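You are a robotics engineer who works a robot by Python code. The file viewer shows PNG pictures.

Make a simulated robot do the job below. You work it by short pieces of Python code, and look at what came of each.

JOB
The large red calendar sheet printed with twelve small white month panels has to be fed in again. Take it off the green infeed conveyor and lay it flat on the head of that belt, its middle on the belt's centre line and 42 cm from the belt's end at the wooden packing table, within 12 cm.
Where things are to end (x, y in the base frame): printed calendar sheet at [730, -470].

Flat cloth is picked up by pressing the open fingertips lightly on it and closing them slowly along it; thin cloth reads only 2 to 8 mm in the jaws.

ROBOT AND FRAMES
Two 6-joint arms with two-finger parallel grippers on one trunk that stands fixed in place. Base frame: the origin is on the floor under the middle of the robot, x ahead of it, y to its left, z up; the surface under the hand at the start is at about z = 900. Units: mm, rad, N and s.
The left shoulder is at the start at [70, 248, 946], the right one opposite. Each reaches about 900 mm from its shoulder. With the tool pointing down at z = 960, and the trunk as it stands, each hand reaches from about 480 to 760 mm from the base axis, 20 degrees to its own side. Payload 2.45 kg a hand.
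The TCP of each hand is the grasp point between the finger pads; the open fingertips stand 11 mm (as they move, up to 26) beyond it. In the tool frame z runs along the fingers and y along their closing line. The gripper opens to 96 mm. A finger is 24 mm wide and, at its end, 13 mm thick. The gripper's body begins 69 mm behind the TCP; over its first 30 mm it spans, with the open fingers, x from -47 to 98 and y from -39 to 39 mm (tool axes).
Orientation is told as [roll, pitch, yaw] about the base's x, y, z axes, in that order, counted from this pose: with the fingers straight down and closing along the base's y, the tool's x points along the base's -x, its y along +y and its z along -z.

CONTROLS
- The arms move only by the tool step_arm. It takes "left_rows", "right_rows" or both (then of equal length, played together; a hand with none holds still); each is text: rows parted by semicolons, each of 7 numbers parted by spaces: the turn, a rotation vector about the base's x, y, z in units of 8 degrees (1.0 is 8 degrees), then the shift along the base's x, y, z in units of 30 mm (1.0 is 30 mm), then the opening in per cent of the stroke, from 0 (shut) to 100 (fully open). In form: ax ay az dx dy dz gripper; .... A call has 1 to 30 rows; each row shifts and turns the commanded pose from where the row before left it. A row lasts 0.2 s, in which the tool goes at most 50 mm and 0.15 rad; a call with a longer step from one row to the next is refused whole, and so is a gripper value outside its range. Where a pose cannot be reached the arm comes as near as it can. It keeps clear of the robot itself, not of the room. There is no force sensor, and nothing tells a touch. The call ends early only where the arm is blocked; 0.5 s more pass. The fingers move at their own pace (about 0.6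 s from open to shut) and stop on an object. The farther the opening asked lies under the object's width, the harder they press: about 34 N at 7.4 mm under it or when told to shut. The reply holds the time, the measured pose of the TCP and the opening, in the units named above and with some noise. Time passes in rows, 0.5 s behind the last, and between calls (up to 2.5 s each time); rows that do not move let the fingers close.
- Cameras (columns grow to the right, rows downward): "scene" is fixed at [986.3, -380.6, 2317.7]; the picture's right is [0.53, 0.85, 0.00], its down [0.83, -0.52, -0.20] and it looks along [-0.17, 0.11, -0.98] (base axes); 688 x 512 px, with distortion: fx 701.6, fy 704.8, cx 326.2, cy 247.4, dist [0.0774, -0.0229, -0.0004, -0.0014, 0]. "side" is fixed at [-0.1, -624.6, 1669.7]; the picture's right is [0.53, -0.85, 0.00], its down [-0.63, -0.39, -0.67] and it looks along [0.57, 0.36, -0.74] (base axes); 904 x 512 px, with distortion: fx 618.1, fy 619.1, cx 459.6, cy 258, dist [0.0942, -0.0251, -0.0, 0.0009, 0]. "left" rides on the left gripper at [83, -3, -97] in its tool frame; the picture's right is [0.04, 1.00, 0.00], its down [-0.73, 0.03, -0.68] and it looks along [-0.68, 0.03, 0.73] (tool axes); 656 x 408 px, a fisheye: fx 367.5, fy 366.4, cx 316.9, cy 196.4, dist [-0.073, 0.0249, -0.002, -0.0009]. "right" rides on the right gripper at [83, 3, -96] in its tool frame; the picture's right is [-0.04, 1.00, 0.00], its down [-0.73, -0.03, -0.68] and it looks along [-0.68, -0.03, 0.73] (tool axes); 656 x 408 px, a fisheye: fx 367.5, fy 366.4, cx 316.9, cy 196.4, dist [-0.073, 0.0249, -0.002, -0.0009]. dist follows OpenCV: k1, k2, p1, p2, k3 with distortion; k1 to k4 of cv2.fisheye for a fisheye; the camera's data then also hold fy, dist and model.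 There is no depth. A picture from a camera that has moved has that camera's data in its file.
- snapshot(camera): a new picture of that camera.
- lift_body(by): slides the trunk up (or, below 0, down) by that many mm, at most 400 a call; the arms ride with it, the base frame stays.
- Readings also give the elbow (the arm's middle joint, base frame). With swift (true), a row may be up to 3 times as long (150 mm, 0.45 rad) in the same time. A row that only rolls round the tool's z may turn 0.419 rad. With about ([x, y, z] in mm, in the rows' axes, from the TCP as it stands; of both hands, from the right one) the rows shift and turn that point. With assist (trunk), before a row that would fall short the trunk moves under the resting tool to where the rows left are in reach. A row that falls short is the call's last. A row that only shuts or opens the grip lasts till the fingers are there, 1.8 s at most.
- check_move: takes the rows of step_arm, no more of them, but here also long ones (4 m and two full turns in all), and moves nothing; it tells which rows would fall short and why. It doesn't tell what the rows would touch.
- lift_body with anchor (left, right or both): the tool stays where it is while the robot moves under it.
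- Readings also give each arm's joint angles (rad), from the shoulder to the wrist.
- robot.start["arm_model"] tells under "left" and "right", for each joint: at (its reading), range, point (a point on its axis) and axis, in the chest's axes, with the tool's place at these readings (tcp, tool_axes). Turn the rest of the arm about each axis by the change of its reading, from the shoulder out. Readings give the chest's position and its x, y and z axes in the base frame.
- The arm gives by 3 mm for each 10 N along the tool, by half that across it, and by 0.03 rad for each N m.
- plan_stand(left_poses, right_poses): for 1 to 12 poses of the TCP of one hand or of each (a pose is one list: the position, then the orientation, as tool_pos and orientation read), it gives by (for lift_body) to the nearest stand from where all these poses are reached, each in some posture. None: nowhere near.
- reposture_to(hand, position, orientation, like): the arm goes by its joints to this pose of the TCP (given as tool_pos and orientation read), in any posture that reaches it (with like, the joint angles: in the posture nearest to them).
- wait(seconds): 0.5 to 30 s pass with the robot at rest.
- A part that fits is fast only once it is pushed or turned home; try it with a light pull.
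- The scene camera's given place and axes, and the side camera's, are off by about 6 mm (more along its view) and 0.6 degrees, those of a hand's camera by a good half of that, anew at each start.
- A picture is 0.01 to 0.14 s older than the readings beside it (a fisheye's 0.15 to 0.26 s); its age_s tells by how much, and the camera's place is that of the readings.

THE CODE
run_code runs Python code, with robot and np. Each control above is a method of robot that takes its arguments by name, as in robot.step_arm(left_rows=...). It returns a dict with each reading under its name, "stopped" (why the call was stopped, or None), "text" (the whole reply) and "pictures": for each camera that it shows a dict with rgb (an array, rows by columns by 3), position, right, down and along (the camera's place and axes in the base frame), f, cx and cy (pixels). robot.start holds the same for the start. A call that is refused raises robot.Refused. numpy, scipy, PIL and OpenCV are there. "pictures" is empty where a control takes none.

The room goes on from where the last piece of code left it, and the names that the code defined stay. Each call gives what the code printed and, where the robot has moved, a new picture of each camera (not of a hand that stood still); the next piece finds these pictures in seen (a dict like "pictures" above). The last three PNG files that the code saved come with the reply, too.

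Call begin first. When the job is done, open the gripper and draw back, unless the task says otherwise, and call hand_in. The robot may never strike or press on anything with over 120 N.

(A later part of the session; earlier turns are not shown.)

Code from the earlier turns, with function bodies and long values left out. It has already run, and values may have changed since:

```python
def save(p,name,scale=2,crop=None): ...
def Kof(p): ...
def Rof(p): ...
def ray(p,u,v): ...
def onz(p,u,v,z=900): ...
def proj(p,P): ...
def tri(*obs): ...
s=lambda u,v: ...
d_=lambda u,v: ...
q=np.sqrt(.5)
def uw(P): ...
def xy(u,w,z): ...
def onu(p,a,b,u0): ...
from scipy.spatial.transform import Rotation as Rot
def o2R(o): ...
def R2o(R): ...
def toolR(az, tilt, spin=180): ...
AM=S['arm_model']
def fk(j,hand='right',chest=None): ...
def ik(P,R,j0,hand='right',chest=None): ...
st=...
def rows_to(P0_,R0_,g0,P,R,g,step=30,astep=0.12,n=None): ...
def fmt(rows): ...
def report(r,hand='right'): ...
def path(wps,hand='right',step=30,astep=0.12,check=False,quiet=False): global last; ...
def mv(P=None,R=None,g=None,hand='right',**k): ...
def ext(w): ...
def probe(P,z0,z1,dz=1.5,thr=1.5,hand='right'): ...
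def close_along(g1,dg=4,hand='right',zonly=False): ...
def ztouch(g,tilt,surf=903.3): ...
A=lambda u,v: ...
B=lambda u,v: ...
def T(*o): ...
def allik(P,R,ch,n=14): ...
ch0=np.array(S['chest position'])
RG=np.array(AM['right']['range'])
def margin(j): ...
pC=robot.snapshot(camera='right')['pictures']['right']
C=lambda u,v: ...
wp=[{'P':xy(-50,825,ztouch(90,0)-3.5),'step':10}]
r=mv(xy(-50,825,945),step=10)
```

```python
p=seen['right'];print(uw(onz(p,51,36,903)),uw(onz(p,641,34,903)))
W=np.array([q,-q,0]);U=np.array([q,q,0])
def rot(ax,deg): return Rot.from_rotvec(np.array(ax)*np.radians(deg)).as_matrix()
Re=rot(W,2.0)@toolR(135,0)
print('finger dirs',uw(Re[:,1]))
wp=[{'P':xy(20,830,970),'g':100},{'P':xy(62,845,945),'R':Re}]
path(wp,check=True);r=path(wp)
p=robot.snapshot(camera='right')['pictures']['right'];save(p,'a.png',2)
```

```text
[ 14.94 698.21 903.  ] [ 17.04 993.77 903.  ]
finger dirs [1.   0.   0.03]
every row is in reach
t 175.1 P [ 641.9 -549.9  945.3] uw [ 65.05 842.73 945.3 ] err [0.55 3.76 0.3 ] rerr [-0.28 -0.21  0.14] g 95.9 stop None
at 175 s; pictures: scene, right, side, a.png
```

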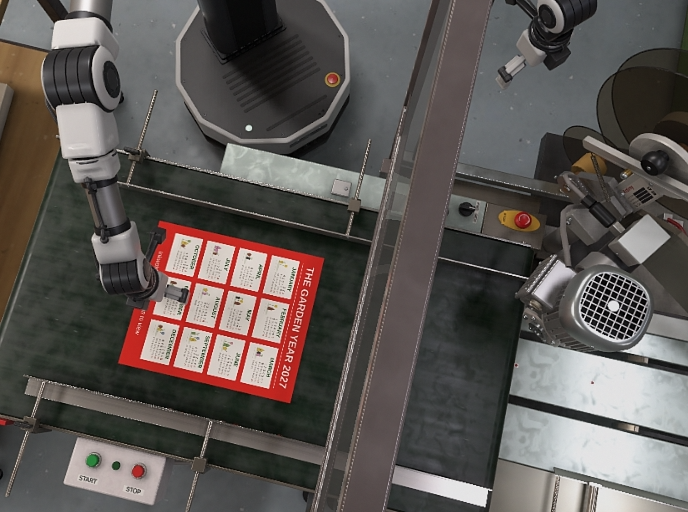

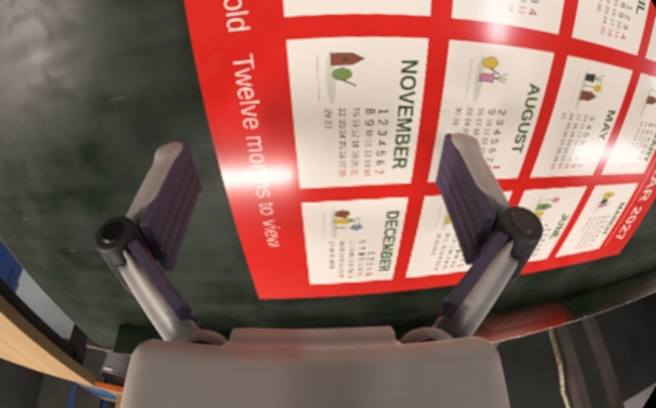

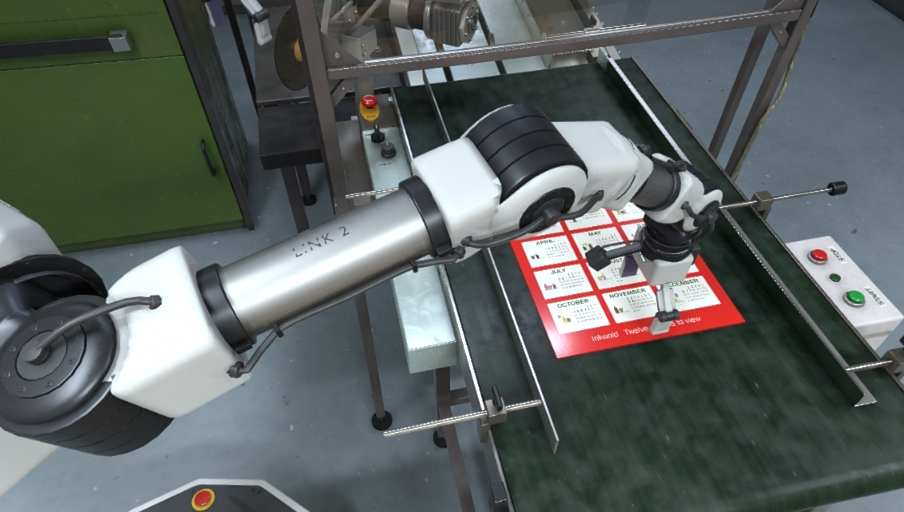

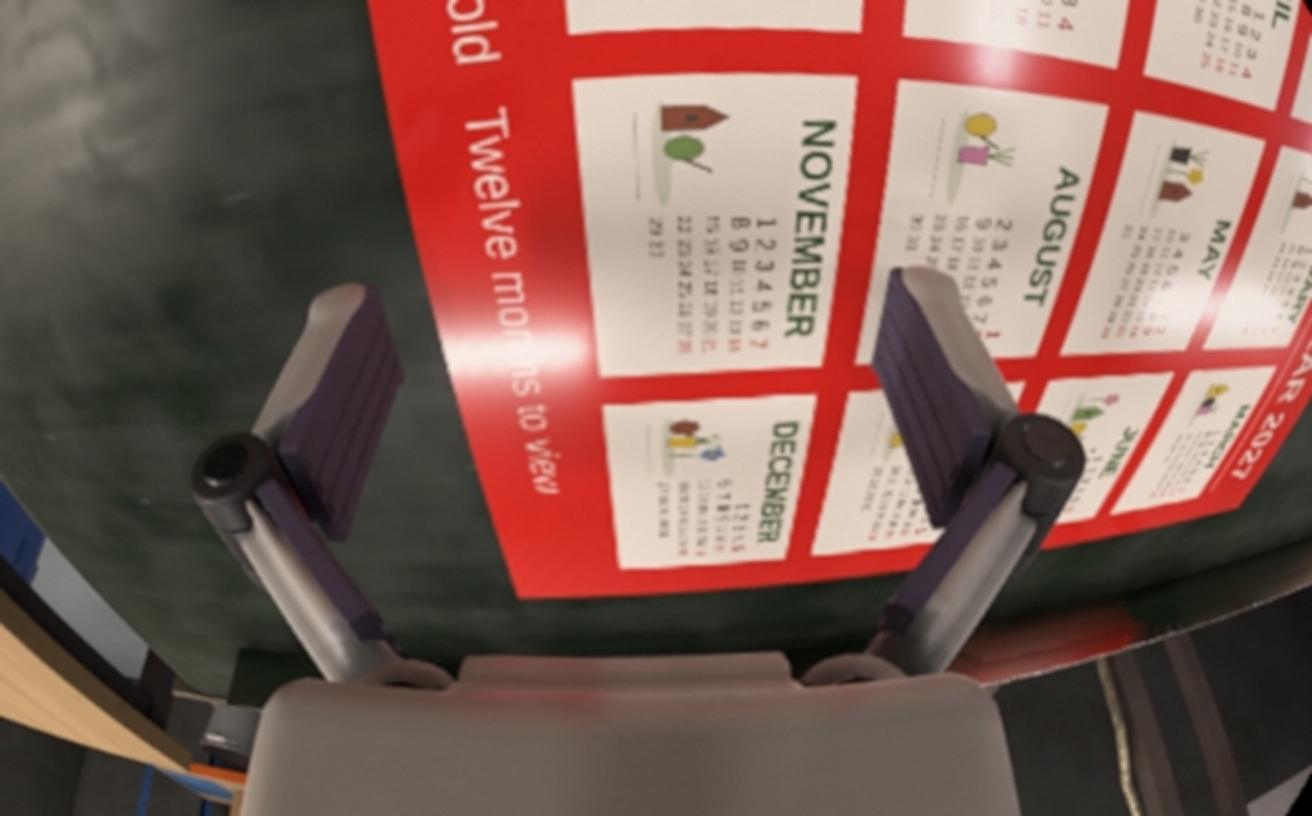

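```python
r=mv(xy(54,845,922),step=8)
probe(xy(54,845,0),918,905,dz=1.5,thr=3.5)
p0=robot.snapshot(camera='right')['pictures']['right']
r=close_along(70,dg=3.7)
p=robot.snapshot(camera='right')['pictures']['right'];save(p0,'a.png',2);save(p,'b.png',2)
```

```text
t 176.2 P [ 637.6 -555.2  921.2] uw [ 58.27 843.44 921.2 ] err [ 1.91  4.12 -0.8 ] rerr [-0.2  -0.13  0.14] g 95.9 stop None
918.0 [ 635.6 -554.4  917.8] [-0.09  4.92 -0.2 ] [-0.28 -0.21  0.14] 95.9
916.5 [ 636.  -555.4  914.8] [ 0.31  3.92 -1.7 ] [-0.28 -0.21  0.14] 95.9
915.0 [ 636.9 -555.5  913.6] [ 1.21  3.82 -1.4 ] [-0.28 -0.21  0.14] 95.9
913.5 [ 635.8 -554.3  912.2] [ 0.11  5.02 -1.3 ] [-0.28 -0.21  0.14] 95.9
912.0 [ 635.7 -554.4  912. ] [0.01 4.92 0.  ] [-0.2  -0.04  0.08] 95.9
910.5 [ 635.6 -555.7  911.3] [-0.09  3.62  0.8 ] [-0.56  0.16  0.19] 95.9
909.0 [ 635.3 -555.9  911.1] [-0.39  3.42  2.1 ] [-0.44  0.2   0.08] 96.2
907.5 [ 635.2 -556.2  911.2] [-0.49  3.12  3.7 ] [-0.44  0.12  0.19] 96.7
touch
t 182.8 P [ 635.2 -555.   921.9] uw [ 56.71 841.6  921.9 ] err [-0.26  4.55  5.09] rerr [ 0.04 -0.21  0.14] g 69.0 stop None
at 183 s; pictures: scene, right, side, a.png, b.png
```

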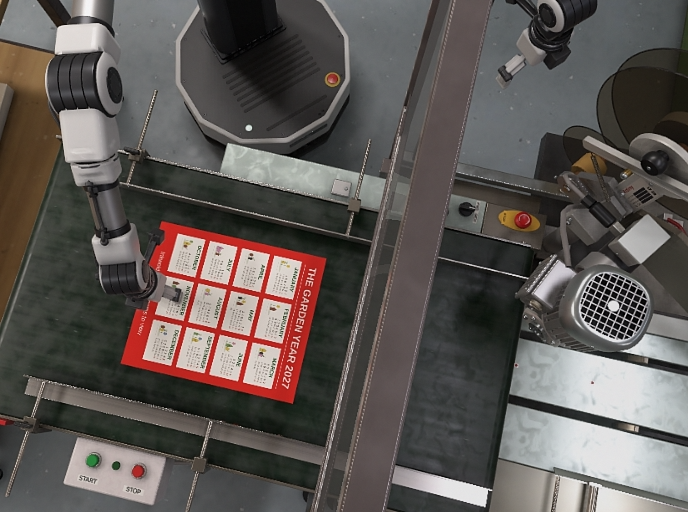

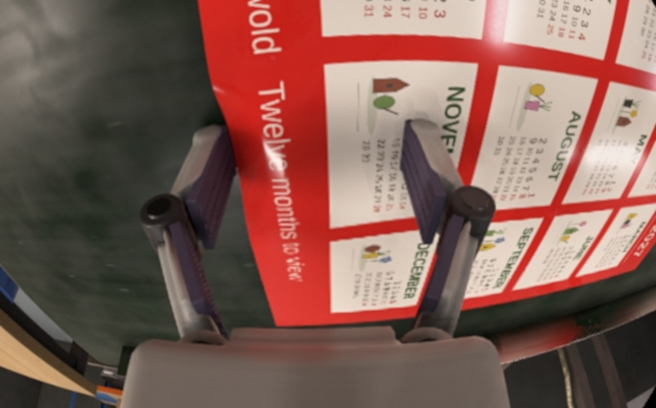

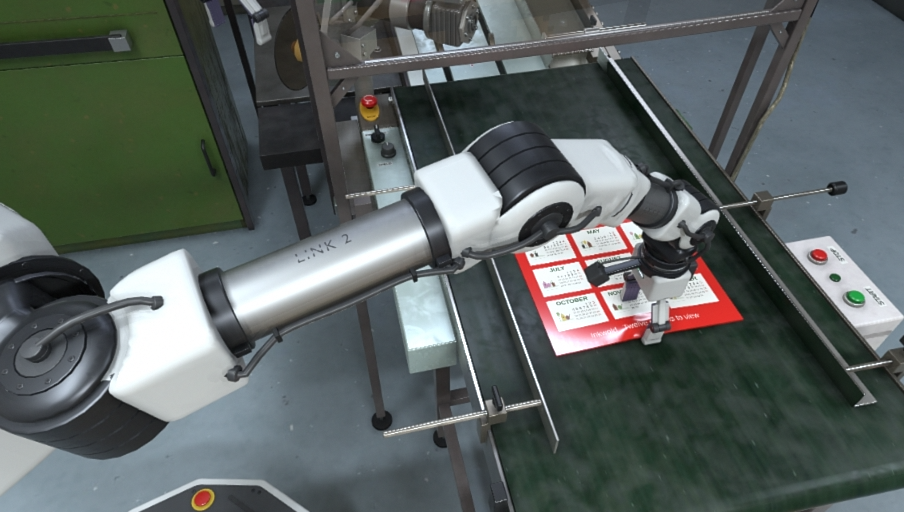

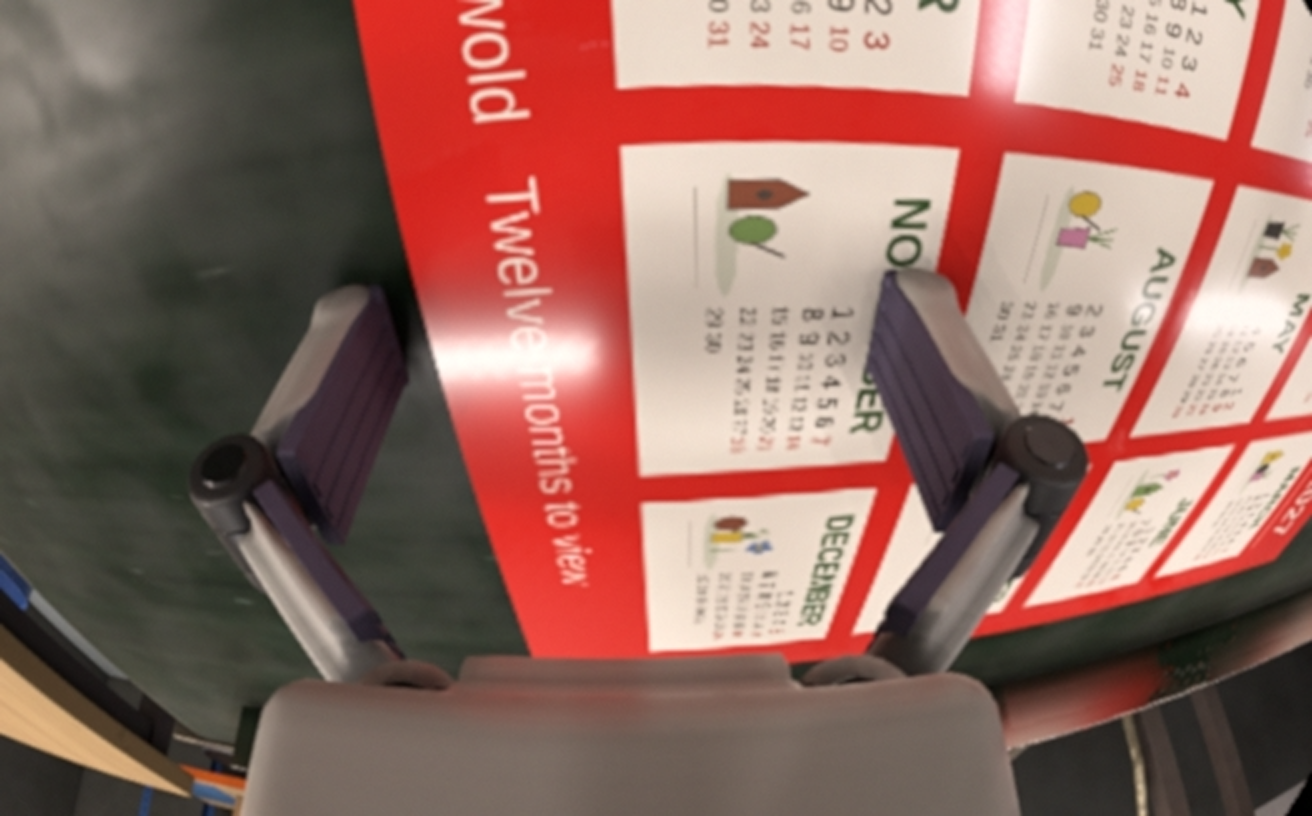

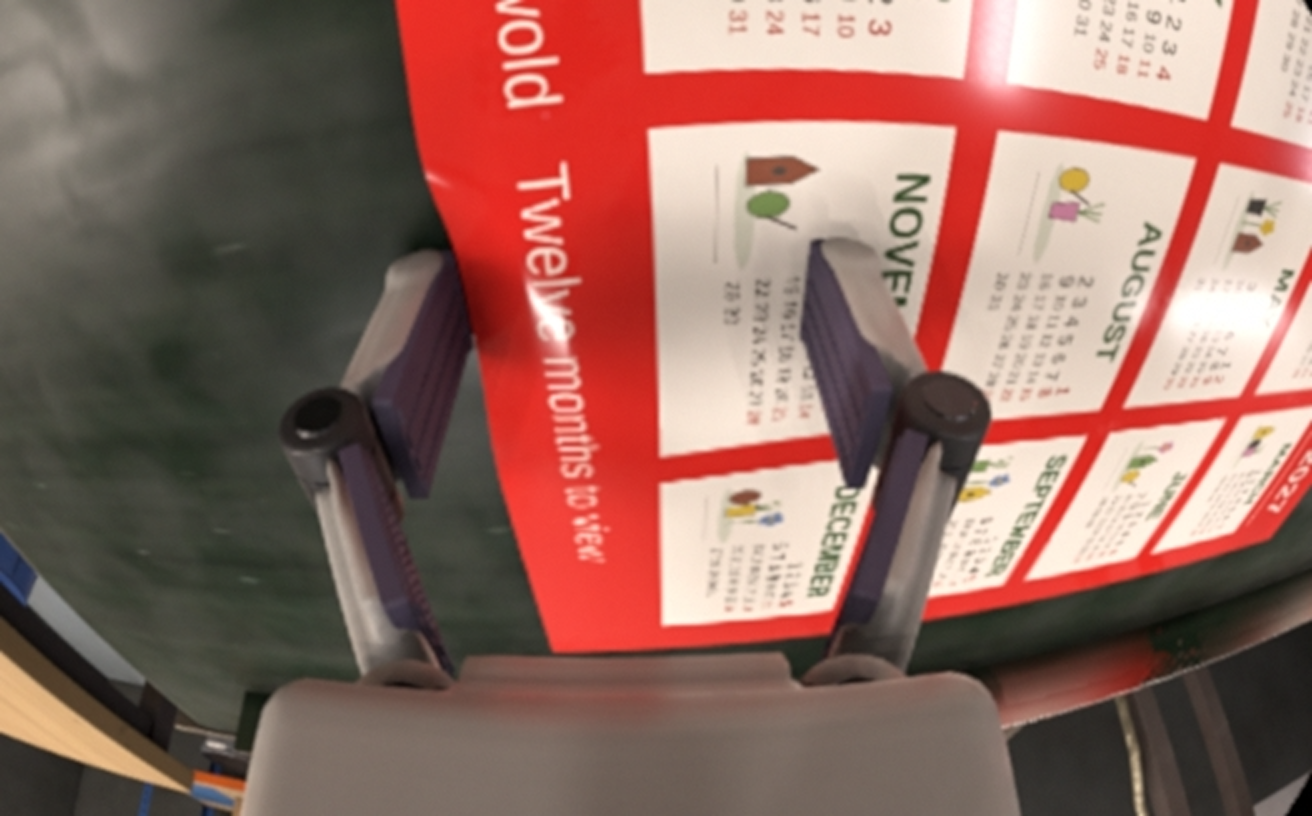

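```python
r=close_along(54,dg=4)
p0=robot.snapshot(camera='right')['pictures']['right'];save(p0,'a.png',2)
```

```text
t 184.4 P [ 637.2 -552.9  925.8] uw [ 59.61 841.53 925.8 ] err [1.81 6.72 6.05] rerr [ 0.41 -0.49 -0.09] g 54.4 stop None
at 184 s; pictures: scene, right, side, a.png
```

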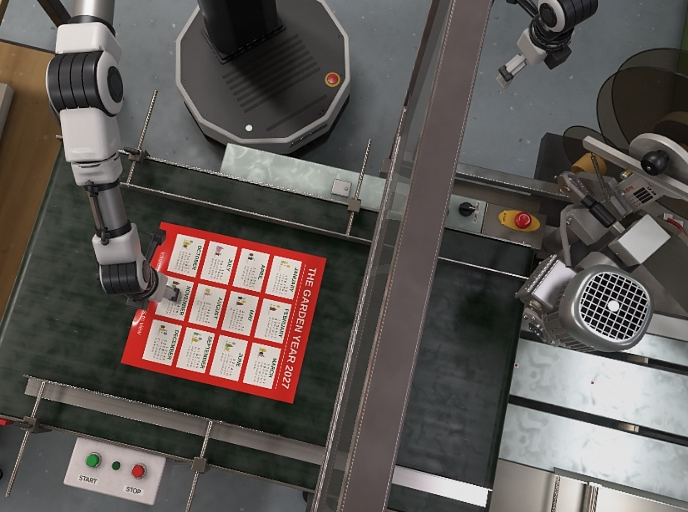

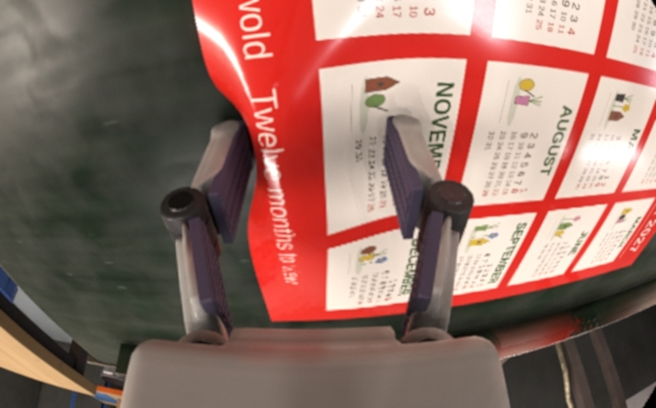

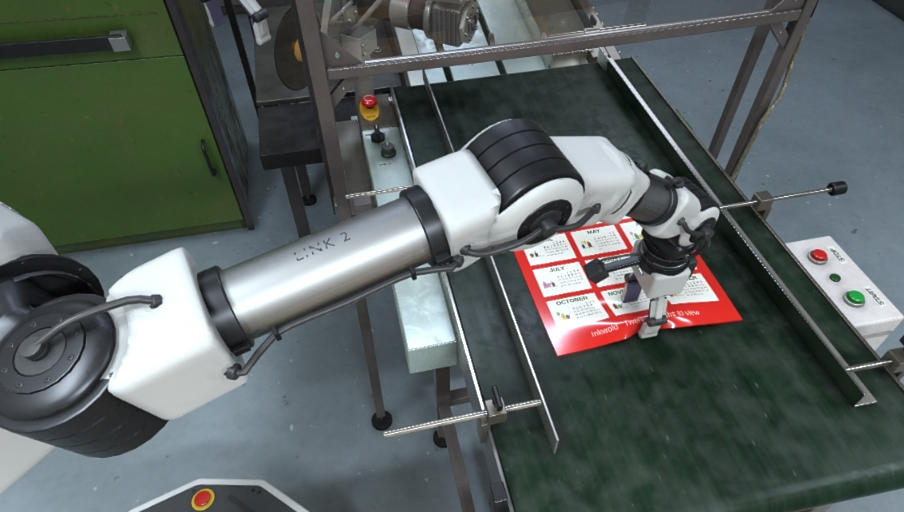

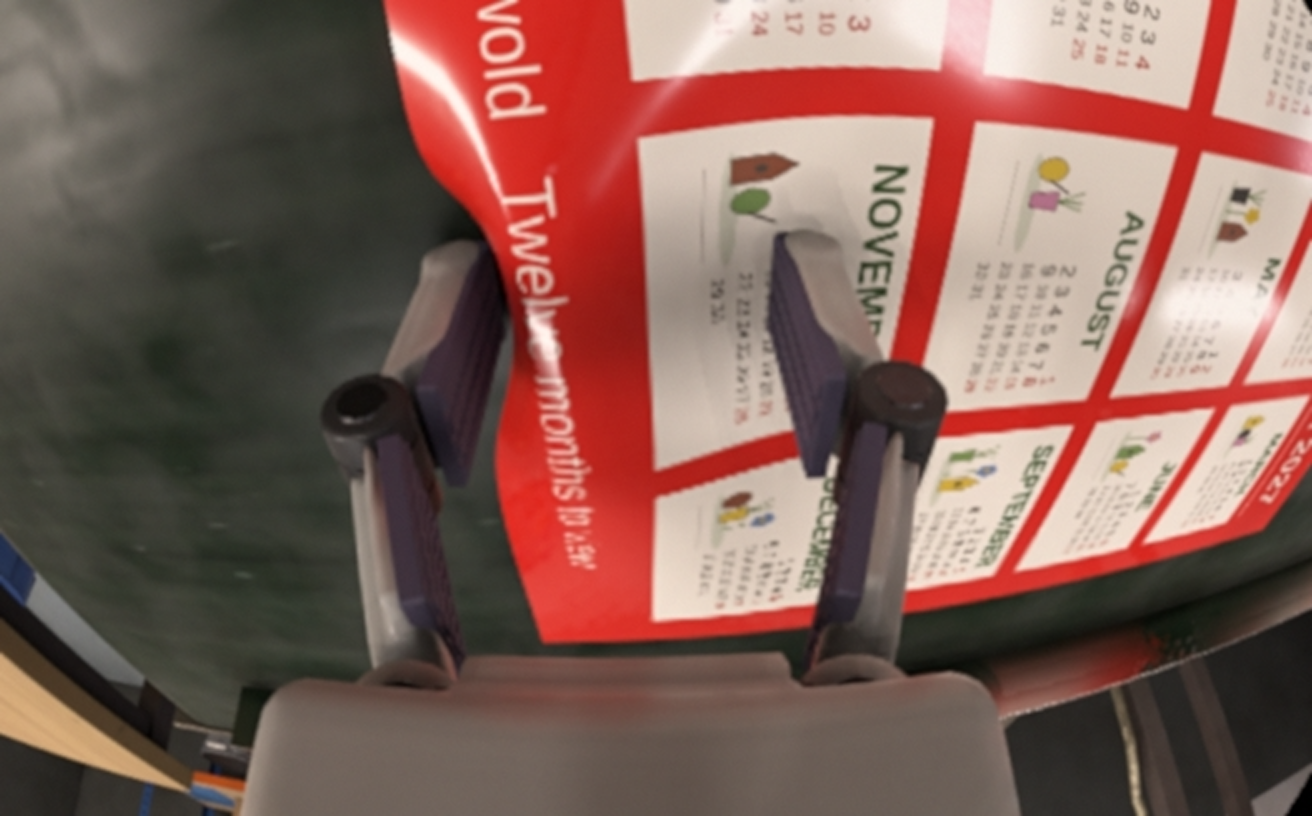

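```python
r=close_along(38,dg=4)
p0=robot.snapshot(camera='right')['pictures']['right'];save(p0,'a.png',2)
```

```text
t 186.1 P [ 637.8 -553.2  925.9] uw [ 59.82 842.16 925.9 ] err [2.46 6.47 4.33] rerr [ 0.65 -1.14  0.03] g 38.4 stop None
at 186 s; pictures: scene, right, side, a.png
```

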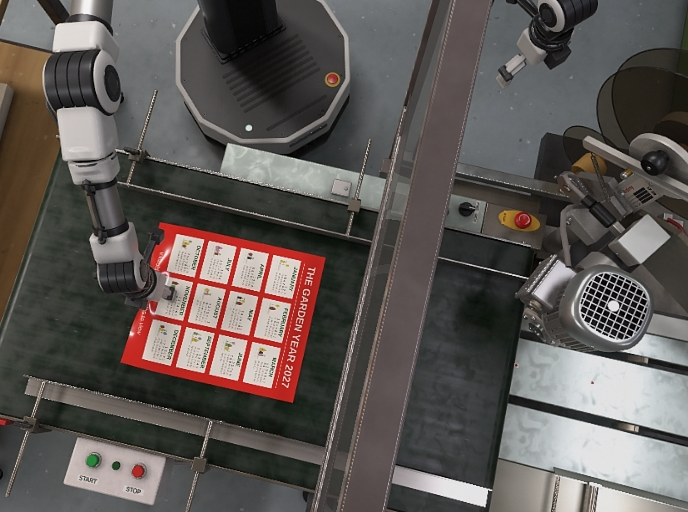

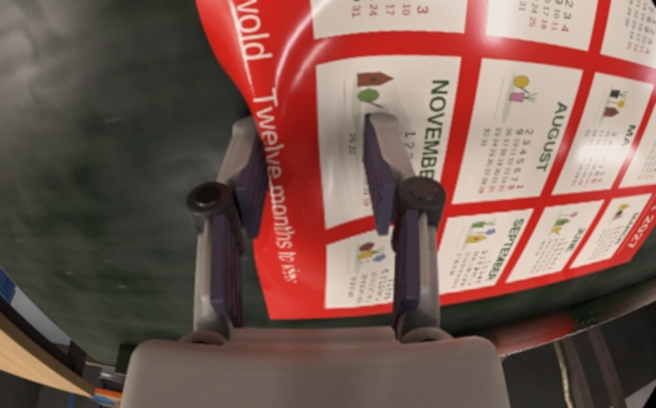

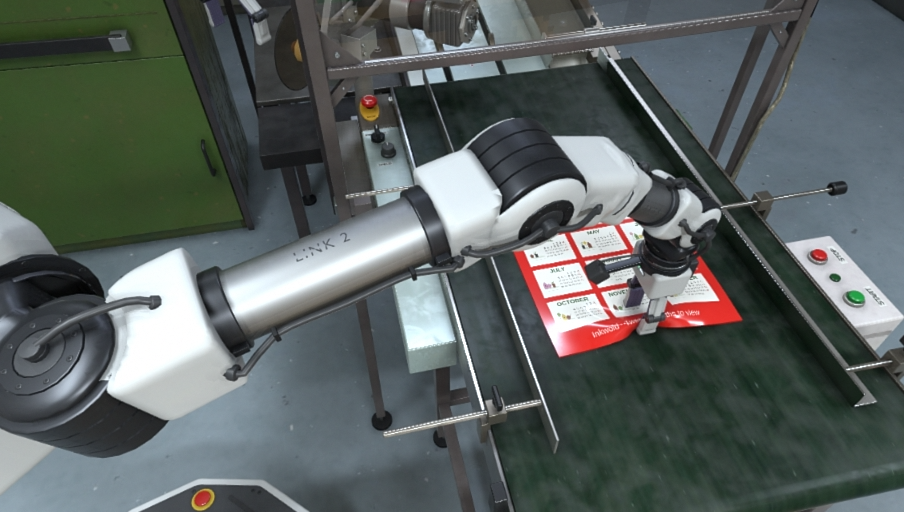

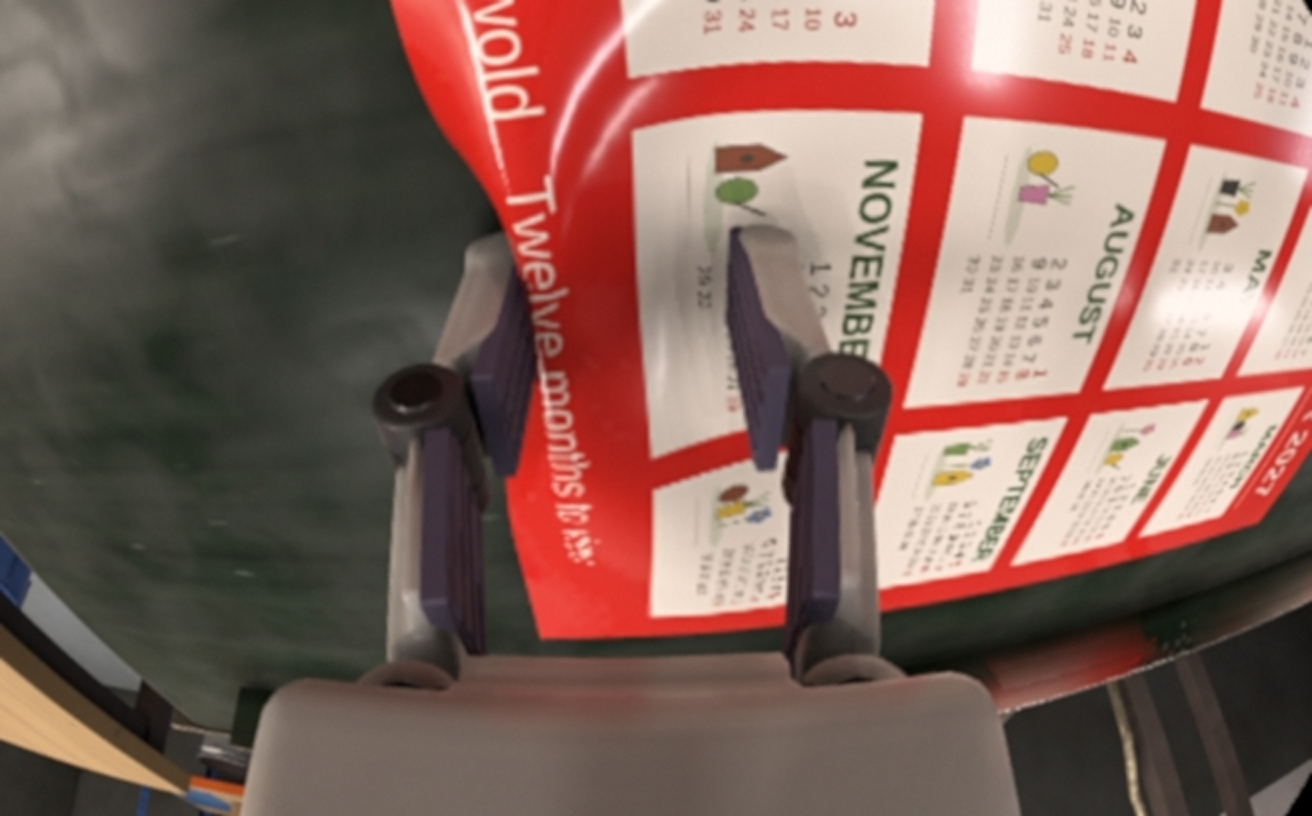

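```python
r=close_along(18,dg=5)
p0=robot.snapshot(camera='right')['pictures']['right'];save(p0,'a.png',2)
r=close_along(0,dg=6)
p0=robot.snapshot(camera='right')['pictures']['right'];save(p0,'b.png',2)
save(robot.snapshot(camera='side')['pictures']['side'],'c.png',4,(500,200,780,400))
```

```text
t 187.8 P [ 635.5 -555.7  928.4] uw [ 56.43 842.31 928.4 ] err [0.18 3.99 5.97] rerr [-0.12 -0.37  0.02] g 19.8 stop None
t 189.0 P [ 635.2 -555.8  928.9] uw [ 56.14 842.16 928.9 ] err [-0.13  3.88  6.99] rerr [-0.16 -0.49  0.08] g 12.5 stop None
at 189 s; pictures: scene, right, side, a.png, b.png, c.png
```

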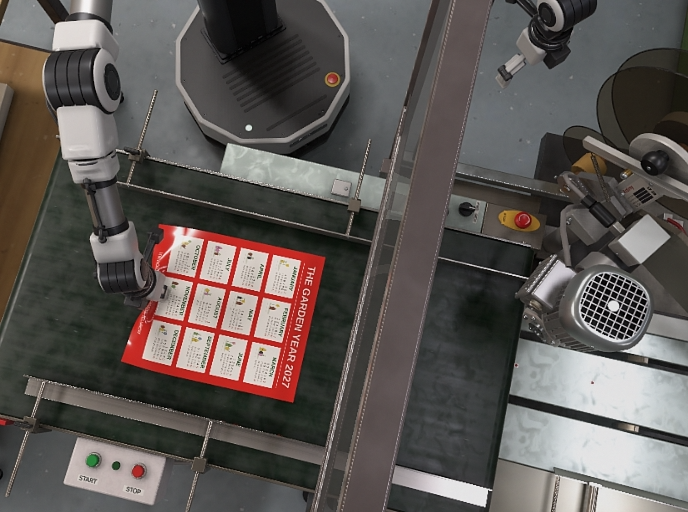

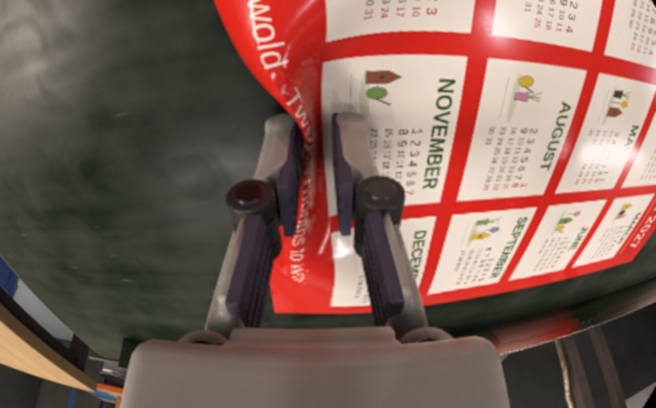

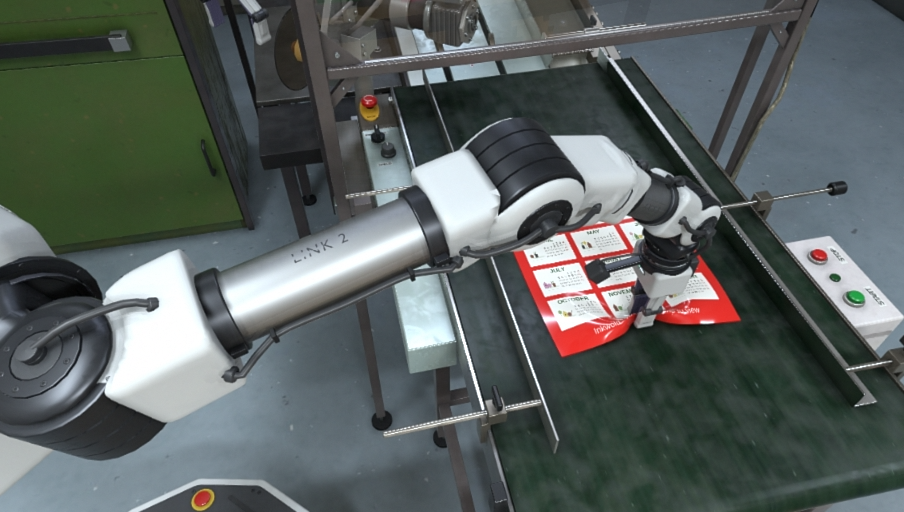

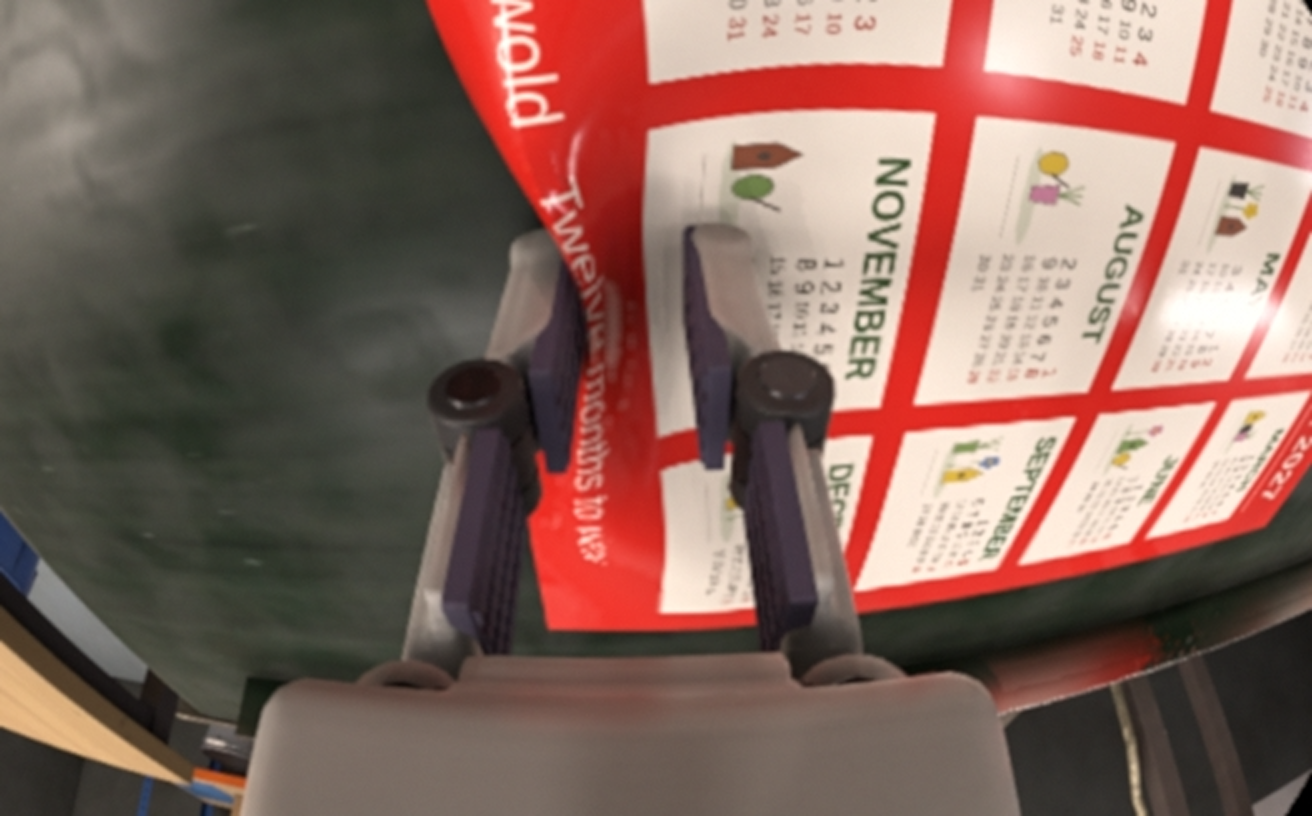

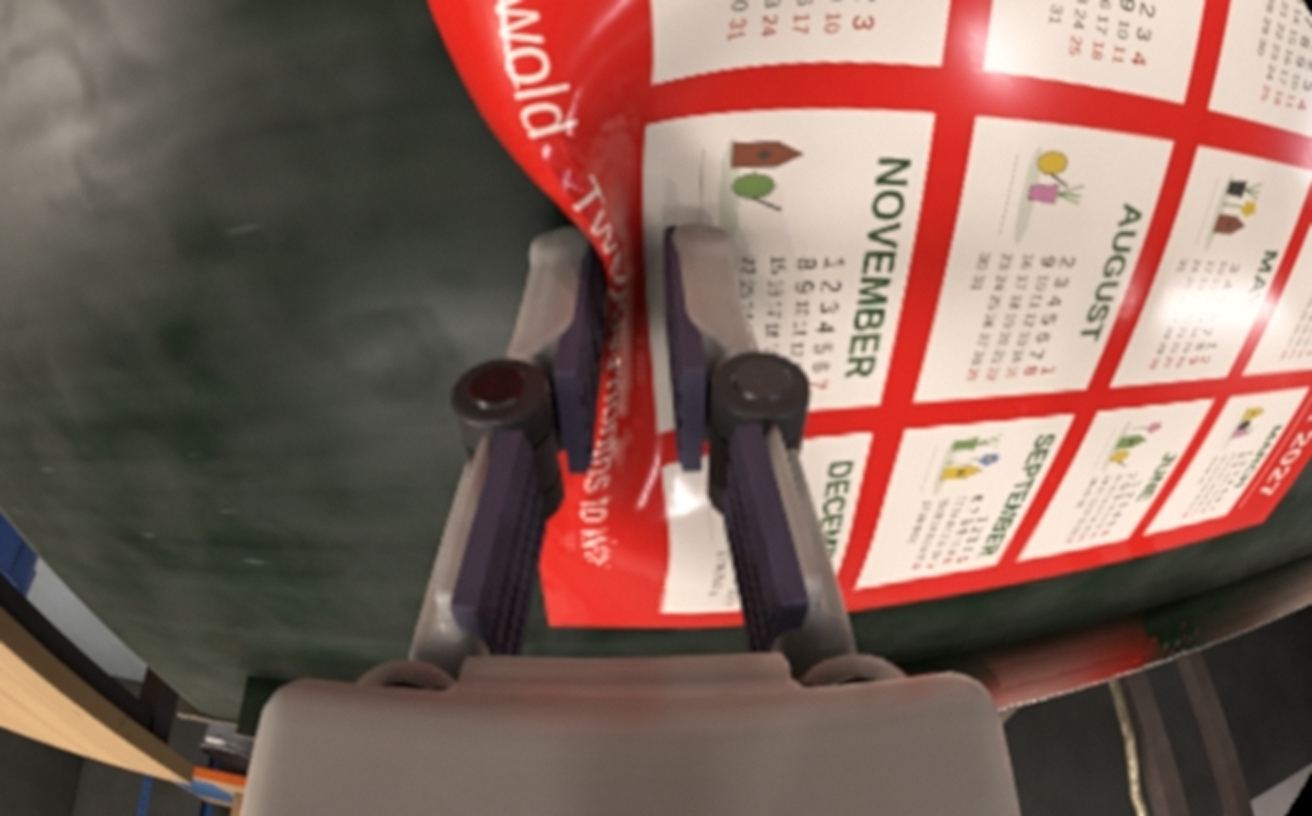

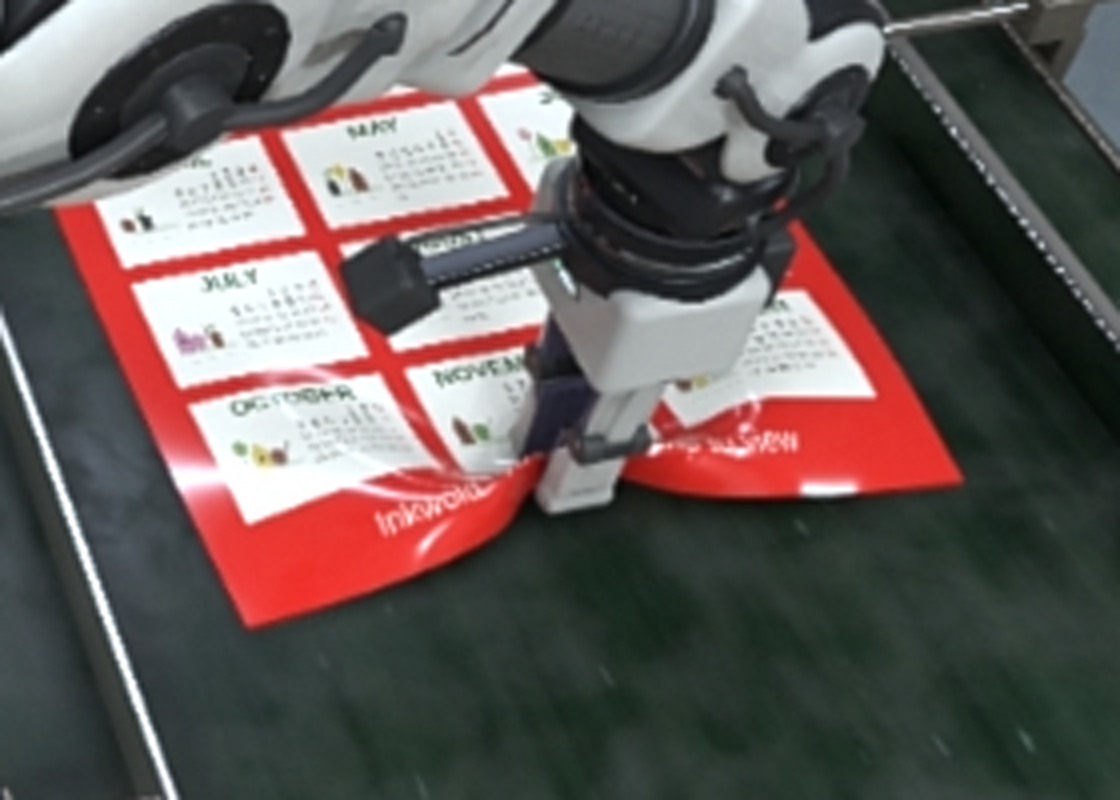

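```python
r=path([{'P':xy(54,845,940),'step':4},{'P':xy(60,845,995),'step':7}])
save(robot.snapshot(camera='side')['pictures']['side'],'c.png',3,(470,130,830,420))
```

```text
t 192.0 P [ 641.  -550.5  994.5] uw [ 63.99 842.52 994.5 ] err [ 1.07  4.58 -0.5 ] rerr [-0.08 -0.17  0.37] g 6.1 stop None
at 193 s; pictures: scene, right, side, c.png
```

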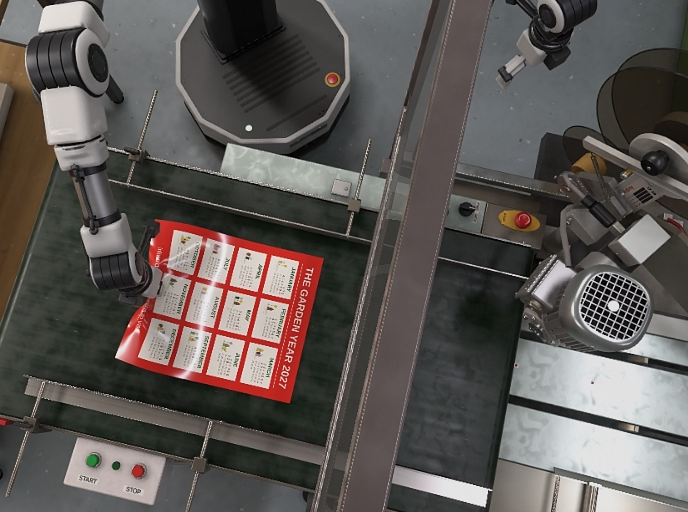

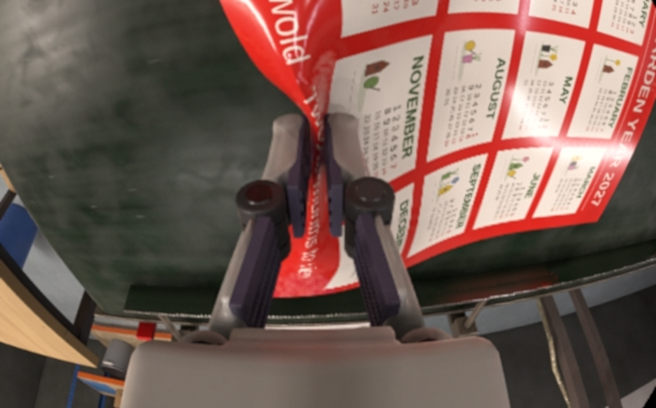

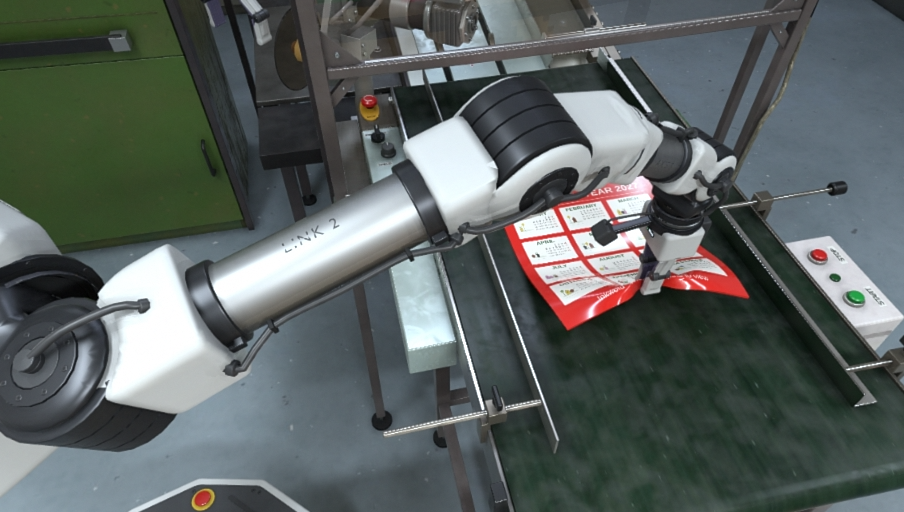

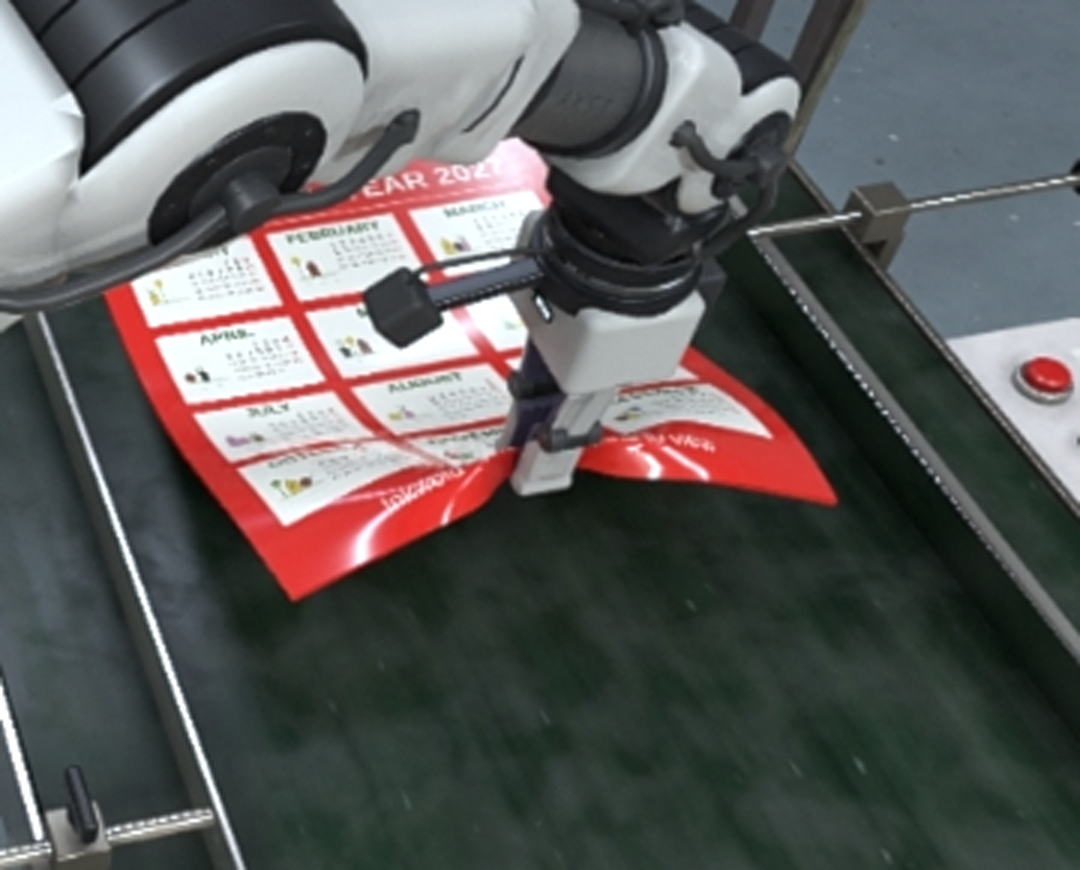

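```python
wp=[{'P':xy(110,838,1160),'step':12}]
path(wp,check=True);r=path(wp)
save(robot.snapshot(camera='side')['pictures']['side'],'c.png',3,(450,50,850,400))
```

```text
every row is in reach
t 199.9 P [ 671.7 -510.6 1158.6] uw [ 113.91  836.01 1158.6 ] err [ 1.36  4.17 -1.4 ] rerr [-0.32  0.08  0.19] g 6.5 stop None
at 201 s; pictures: scene, right, side, c.png
```

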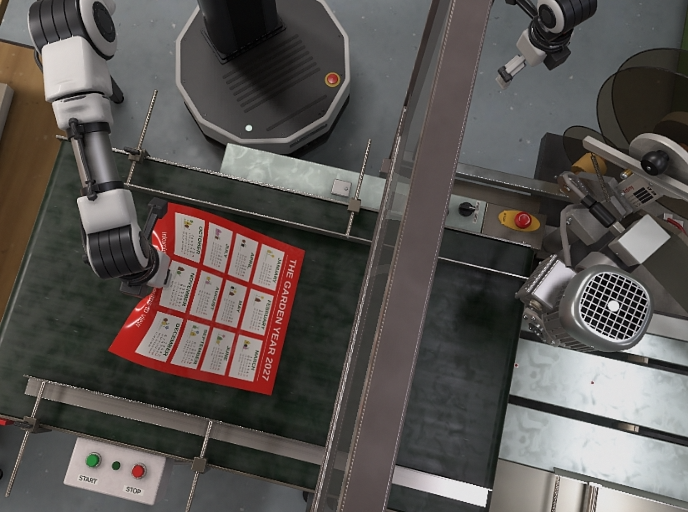

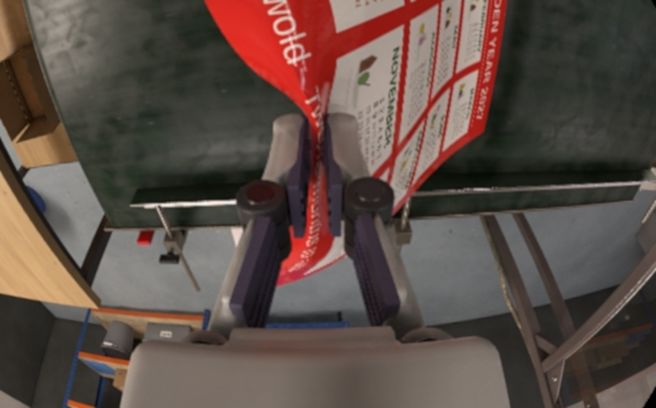

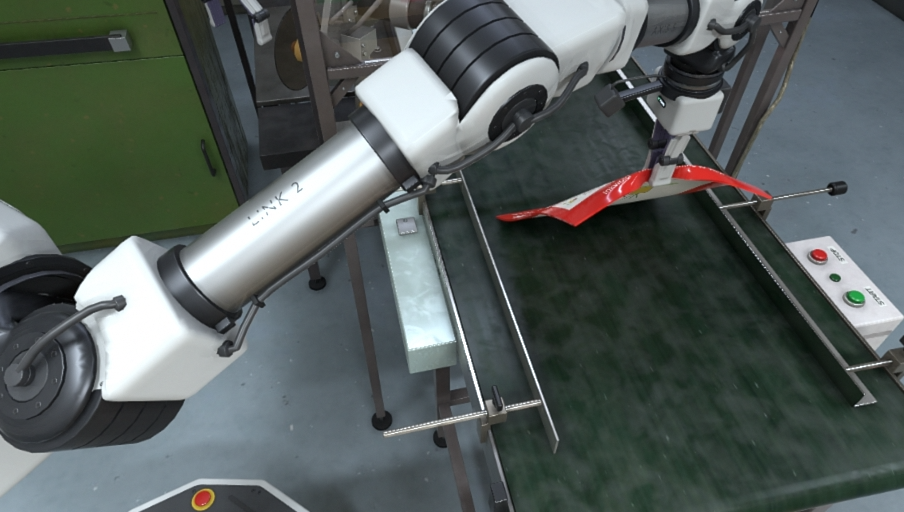

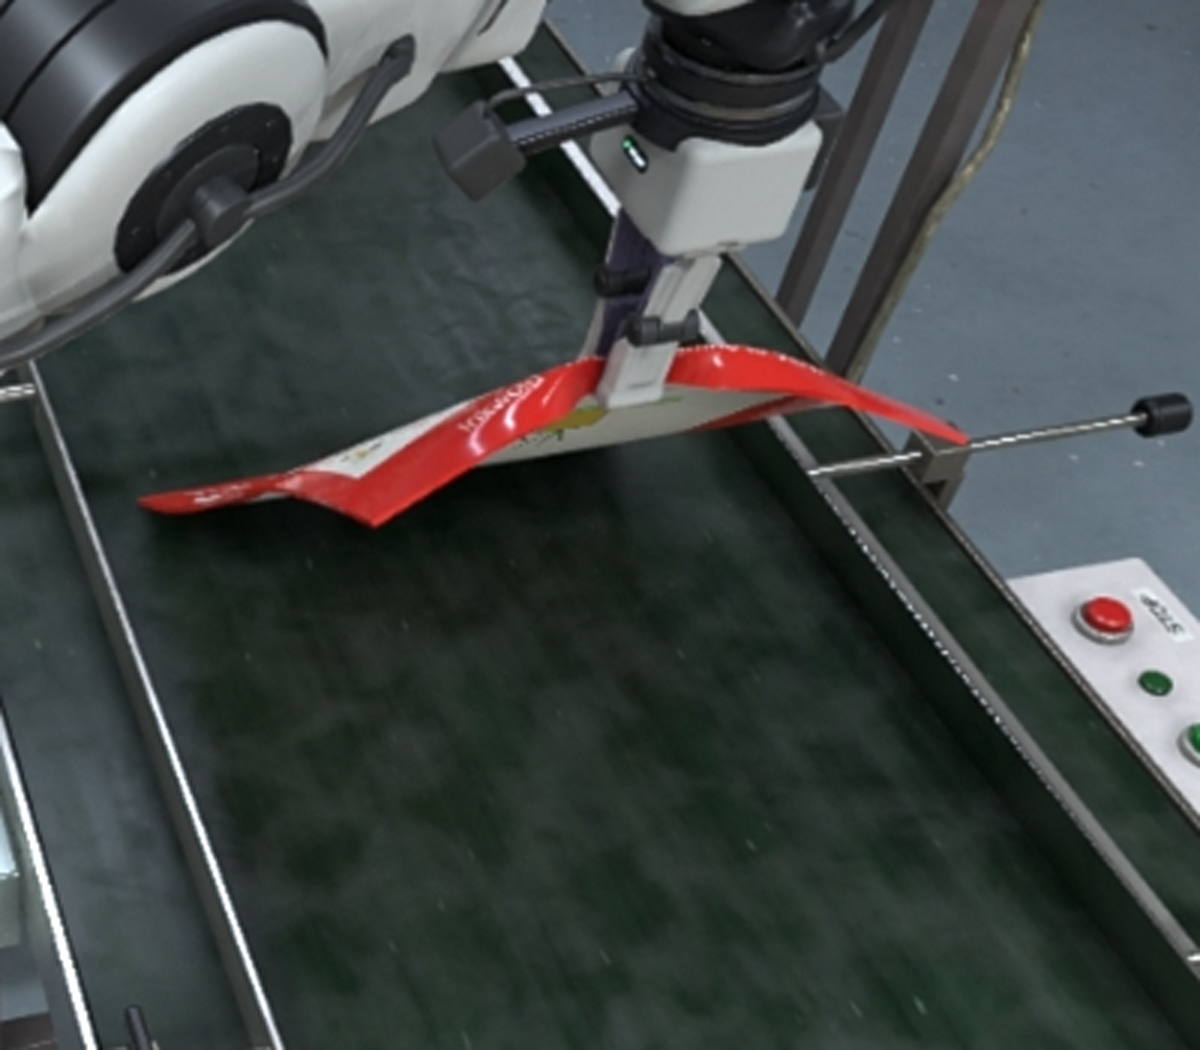

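```python
wp=[{'P':xy(110,838,1270),'R':rot(W,20)@toolR(135,0),'step':10}]
path(wp,check=True);r=path(wp);print(r['text'])
r=robot.wait(seconds=1.5)
sdp=robot.snapshot(camera='side')['pictures']['side'];scp=robot.snapshot(camera='scene')['pictures']['scene']
save(sdp,'a.png',3,(450,0,850,300));save(scp,'b.png',3,(0,120,360,440))
```

```text
every row is in reach
t 207.8 P [ 670.1 -509.2 1267.8] uw [ 113.77  833.89 1267.8 ] err [-0.24  5.57 -2.2 ] rerr [-0.08  0.16  0.02] g 6.1 stop None
time_s: 207.8
left_tool_pos: [678.7, 246.9, 1125.8]
left_orientation: [0.002, 0.003, 0.0]
left_gripper_width: 96.2
left_joint angles: [2.241, 0.002, 0.0, 1.159, 0.0, -1.079, 0.0]
left_elbow: [384.8, 247.4, 1452.6]
right_tool_pos: [670.1, -509.2, 1267.8]
right_orientation: [0.346, 0.001, -0.785]
right_gripper_width: 6.1
right_joint angles: [2.334, 0.515, 0.0, 0.735, -0.024, -1.395, 0.374]
right_elbow: [329.8, -434.5, 1448.8]
right joints allow a turn about the tool's z of: [2.618, -3.316]
trunk travel left (down, up): [-730.0, 110.0]
chest position: [6.5, -1.8, 1244.9]
chest axes: [[1.0, 0.0, -0.0048], [0.0, 1.0, 0.0013], [0.0048, -0.0013, 1.0]]
at 211 s; pictures: scene, right, side, a.png, b.png
```

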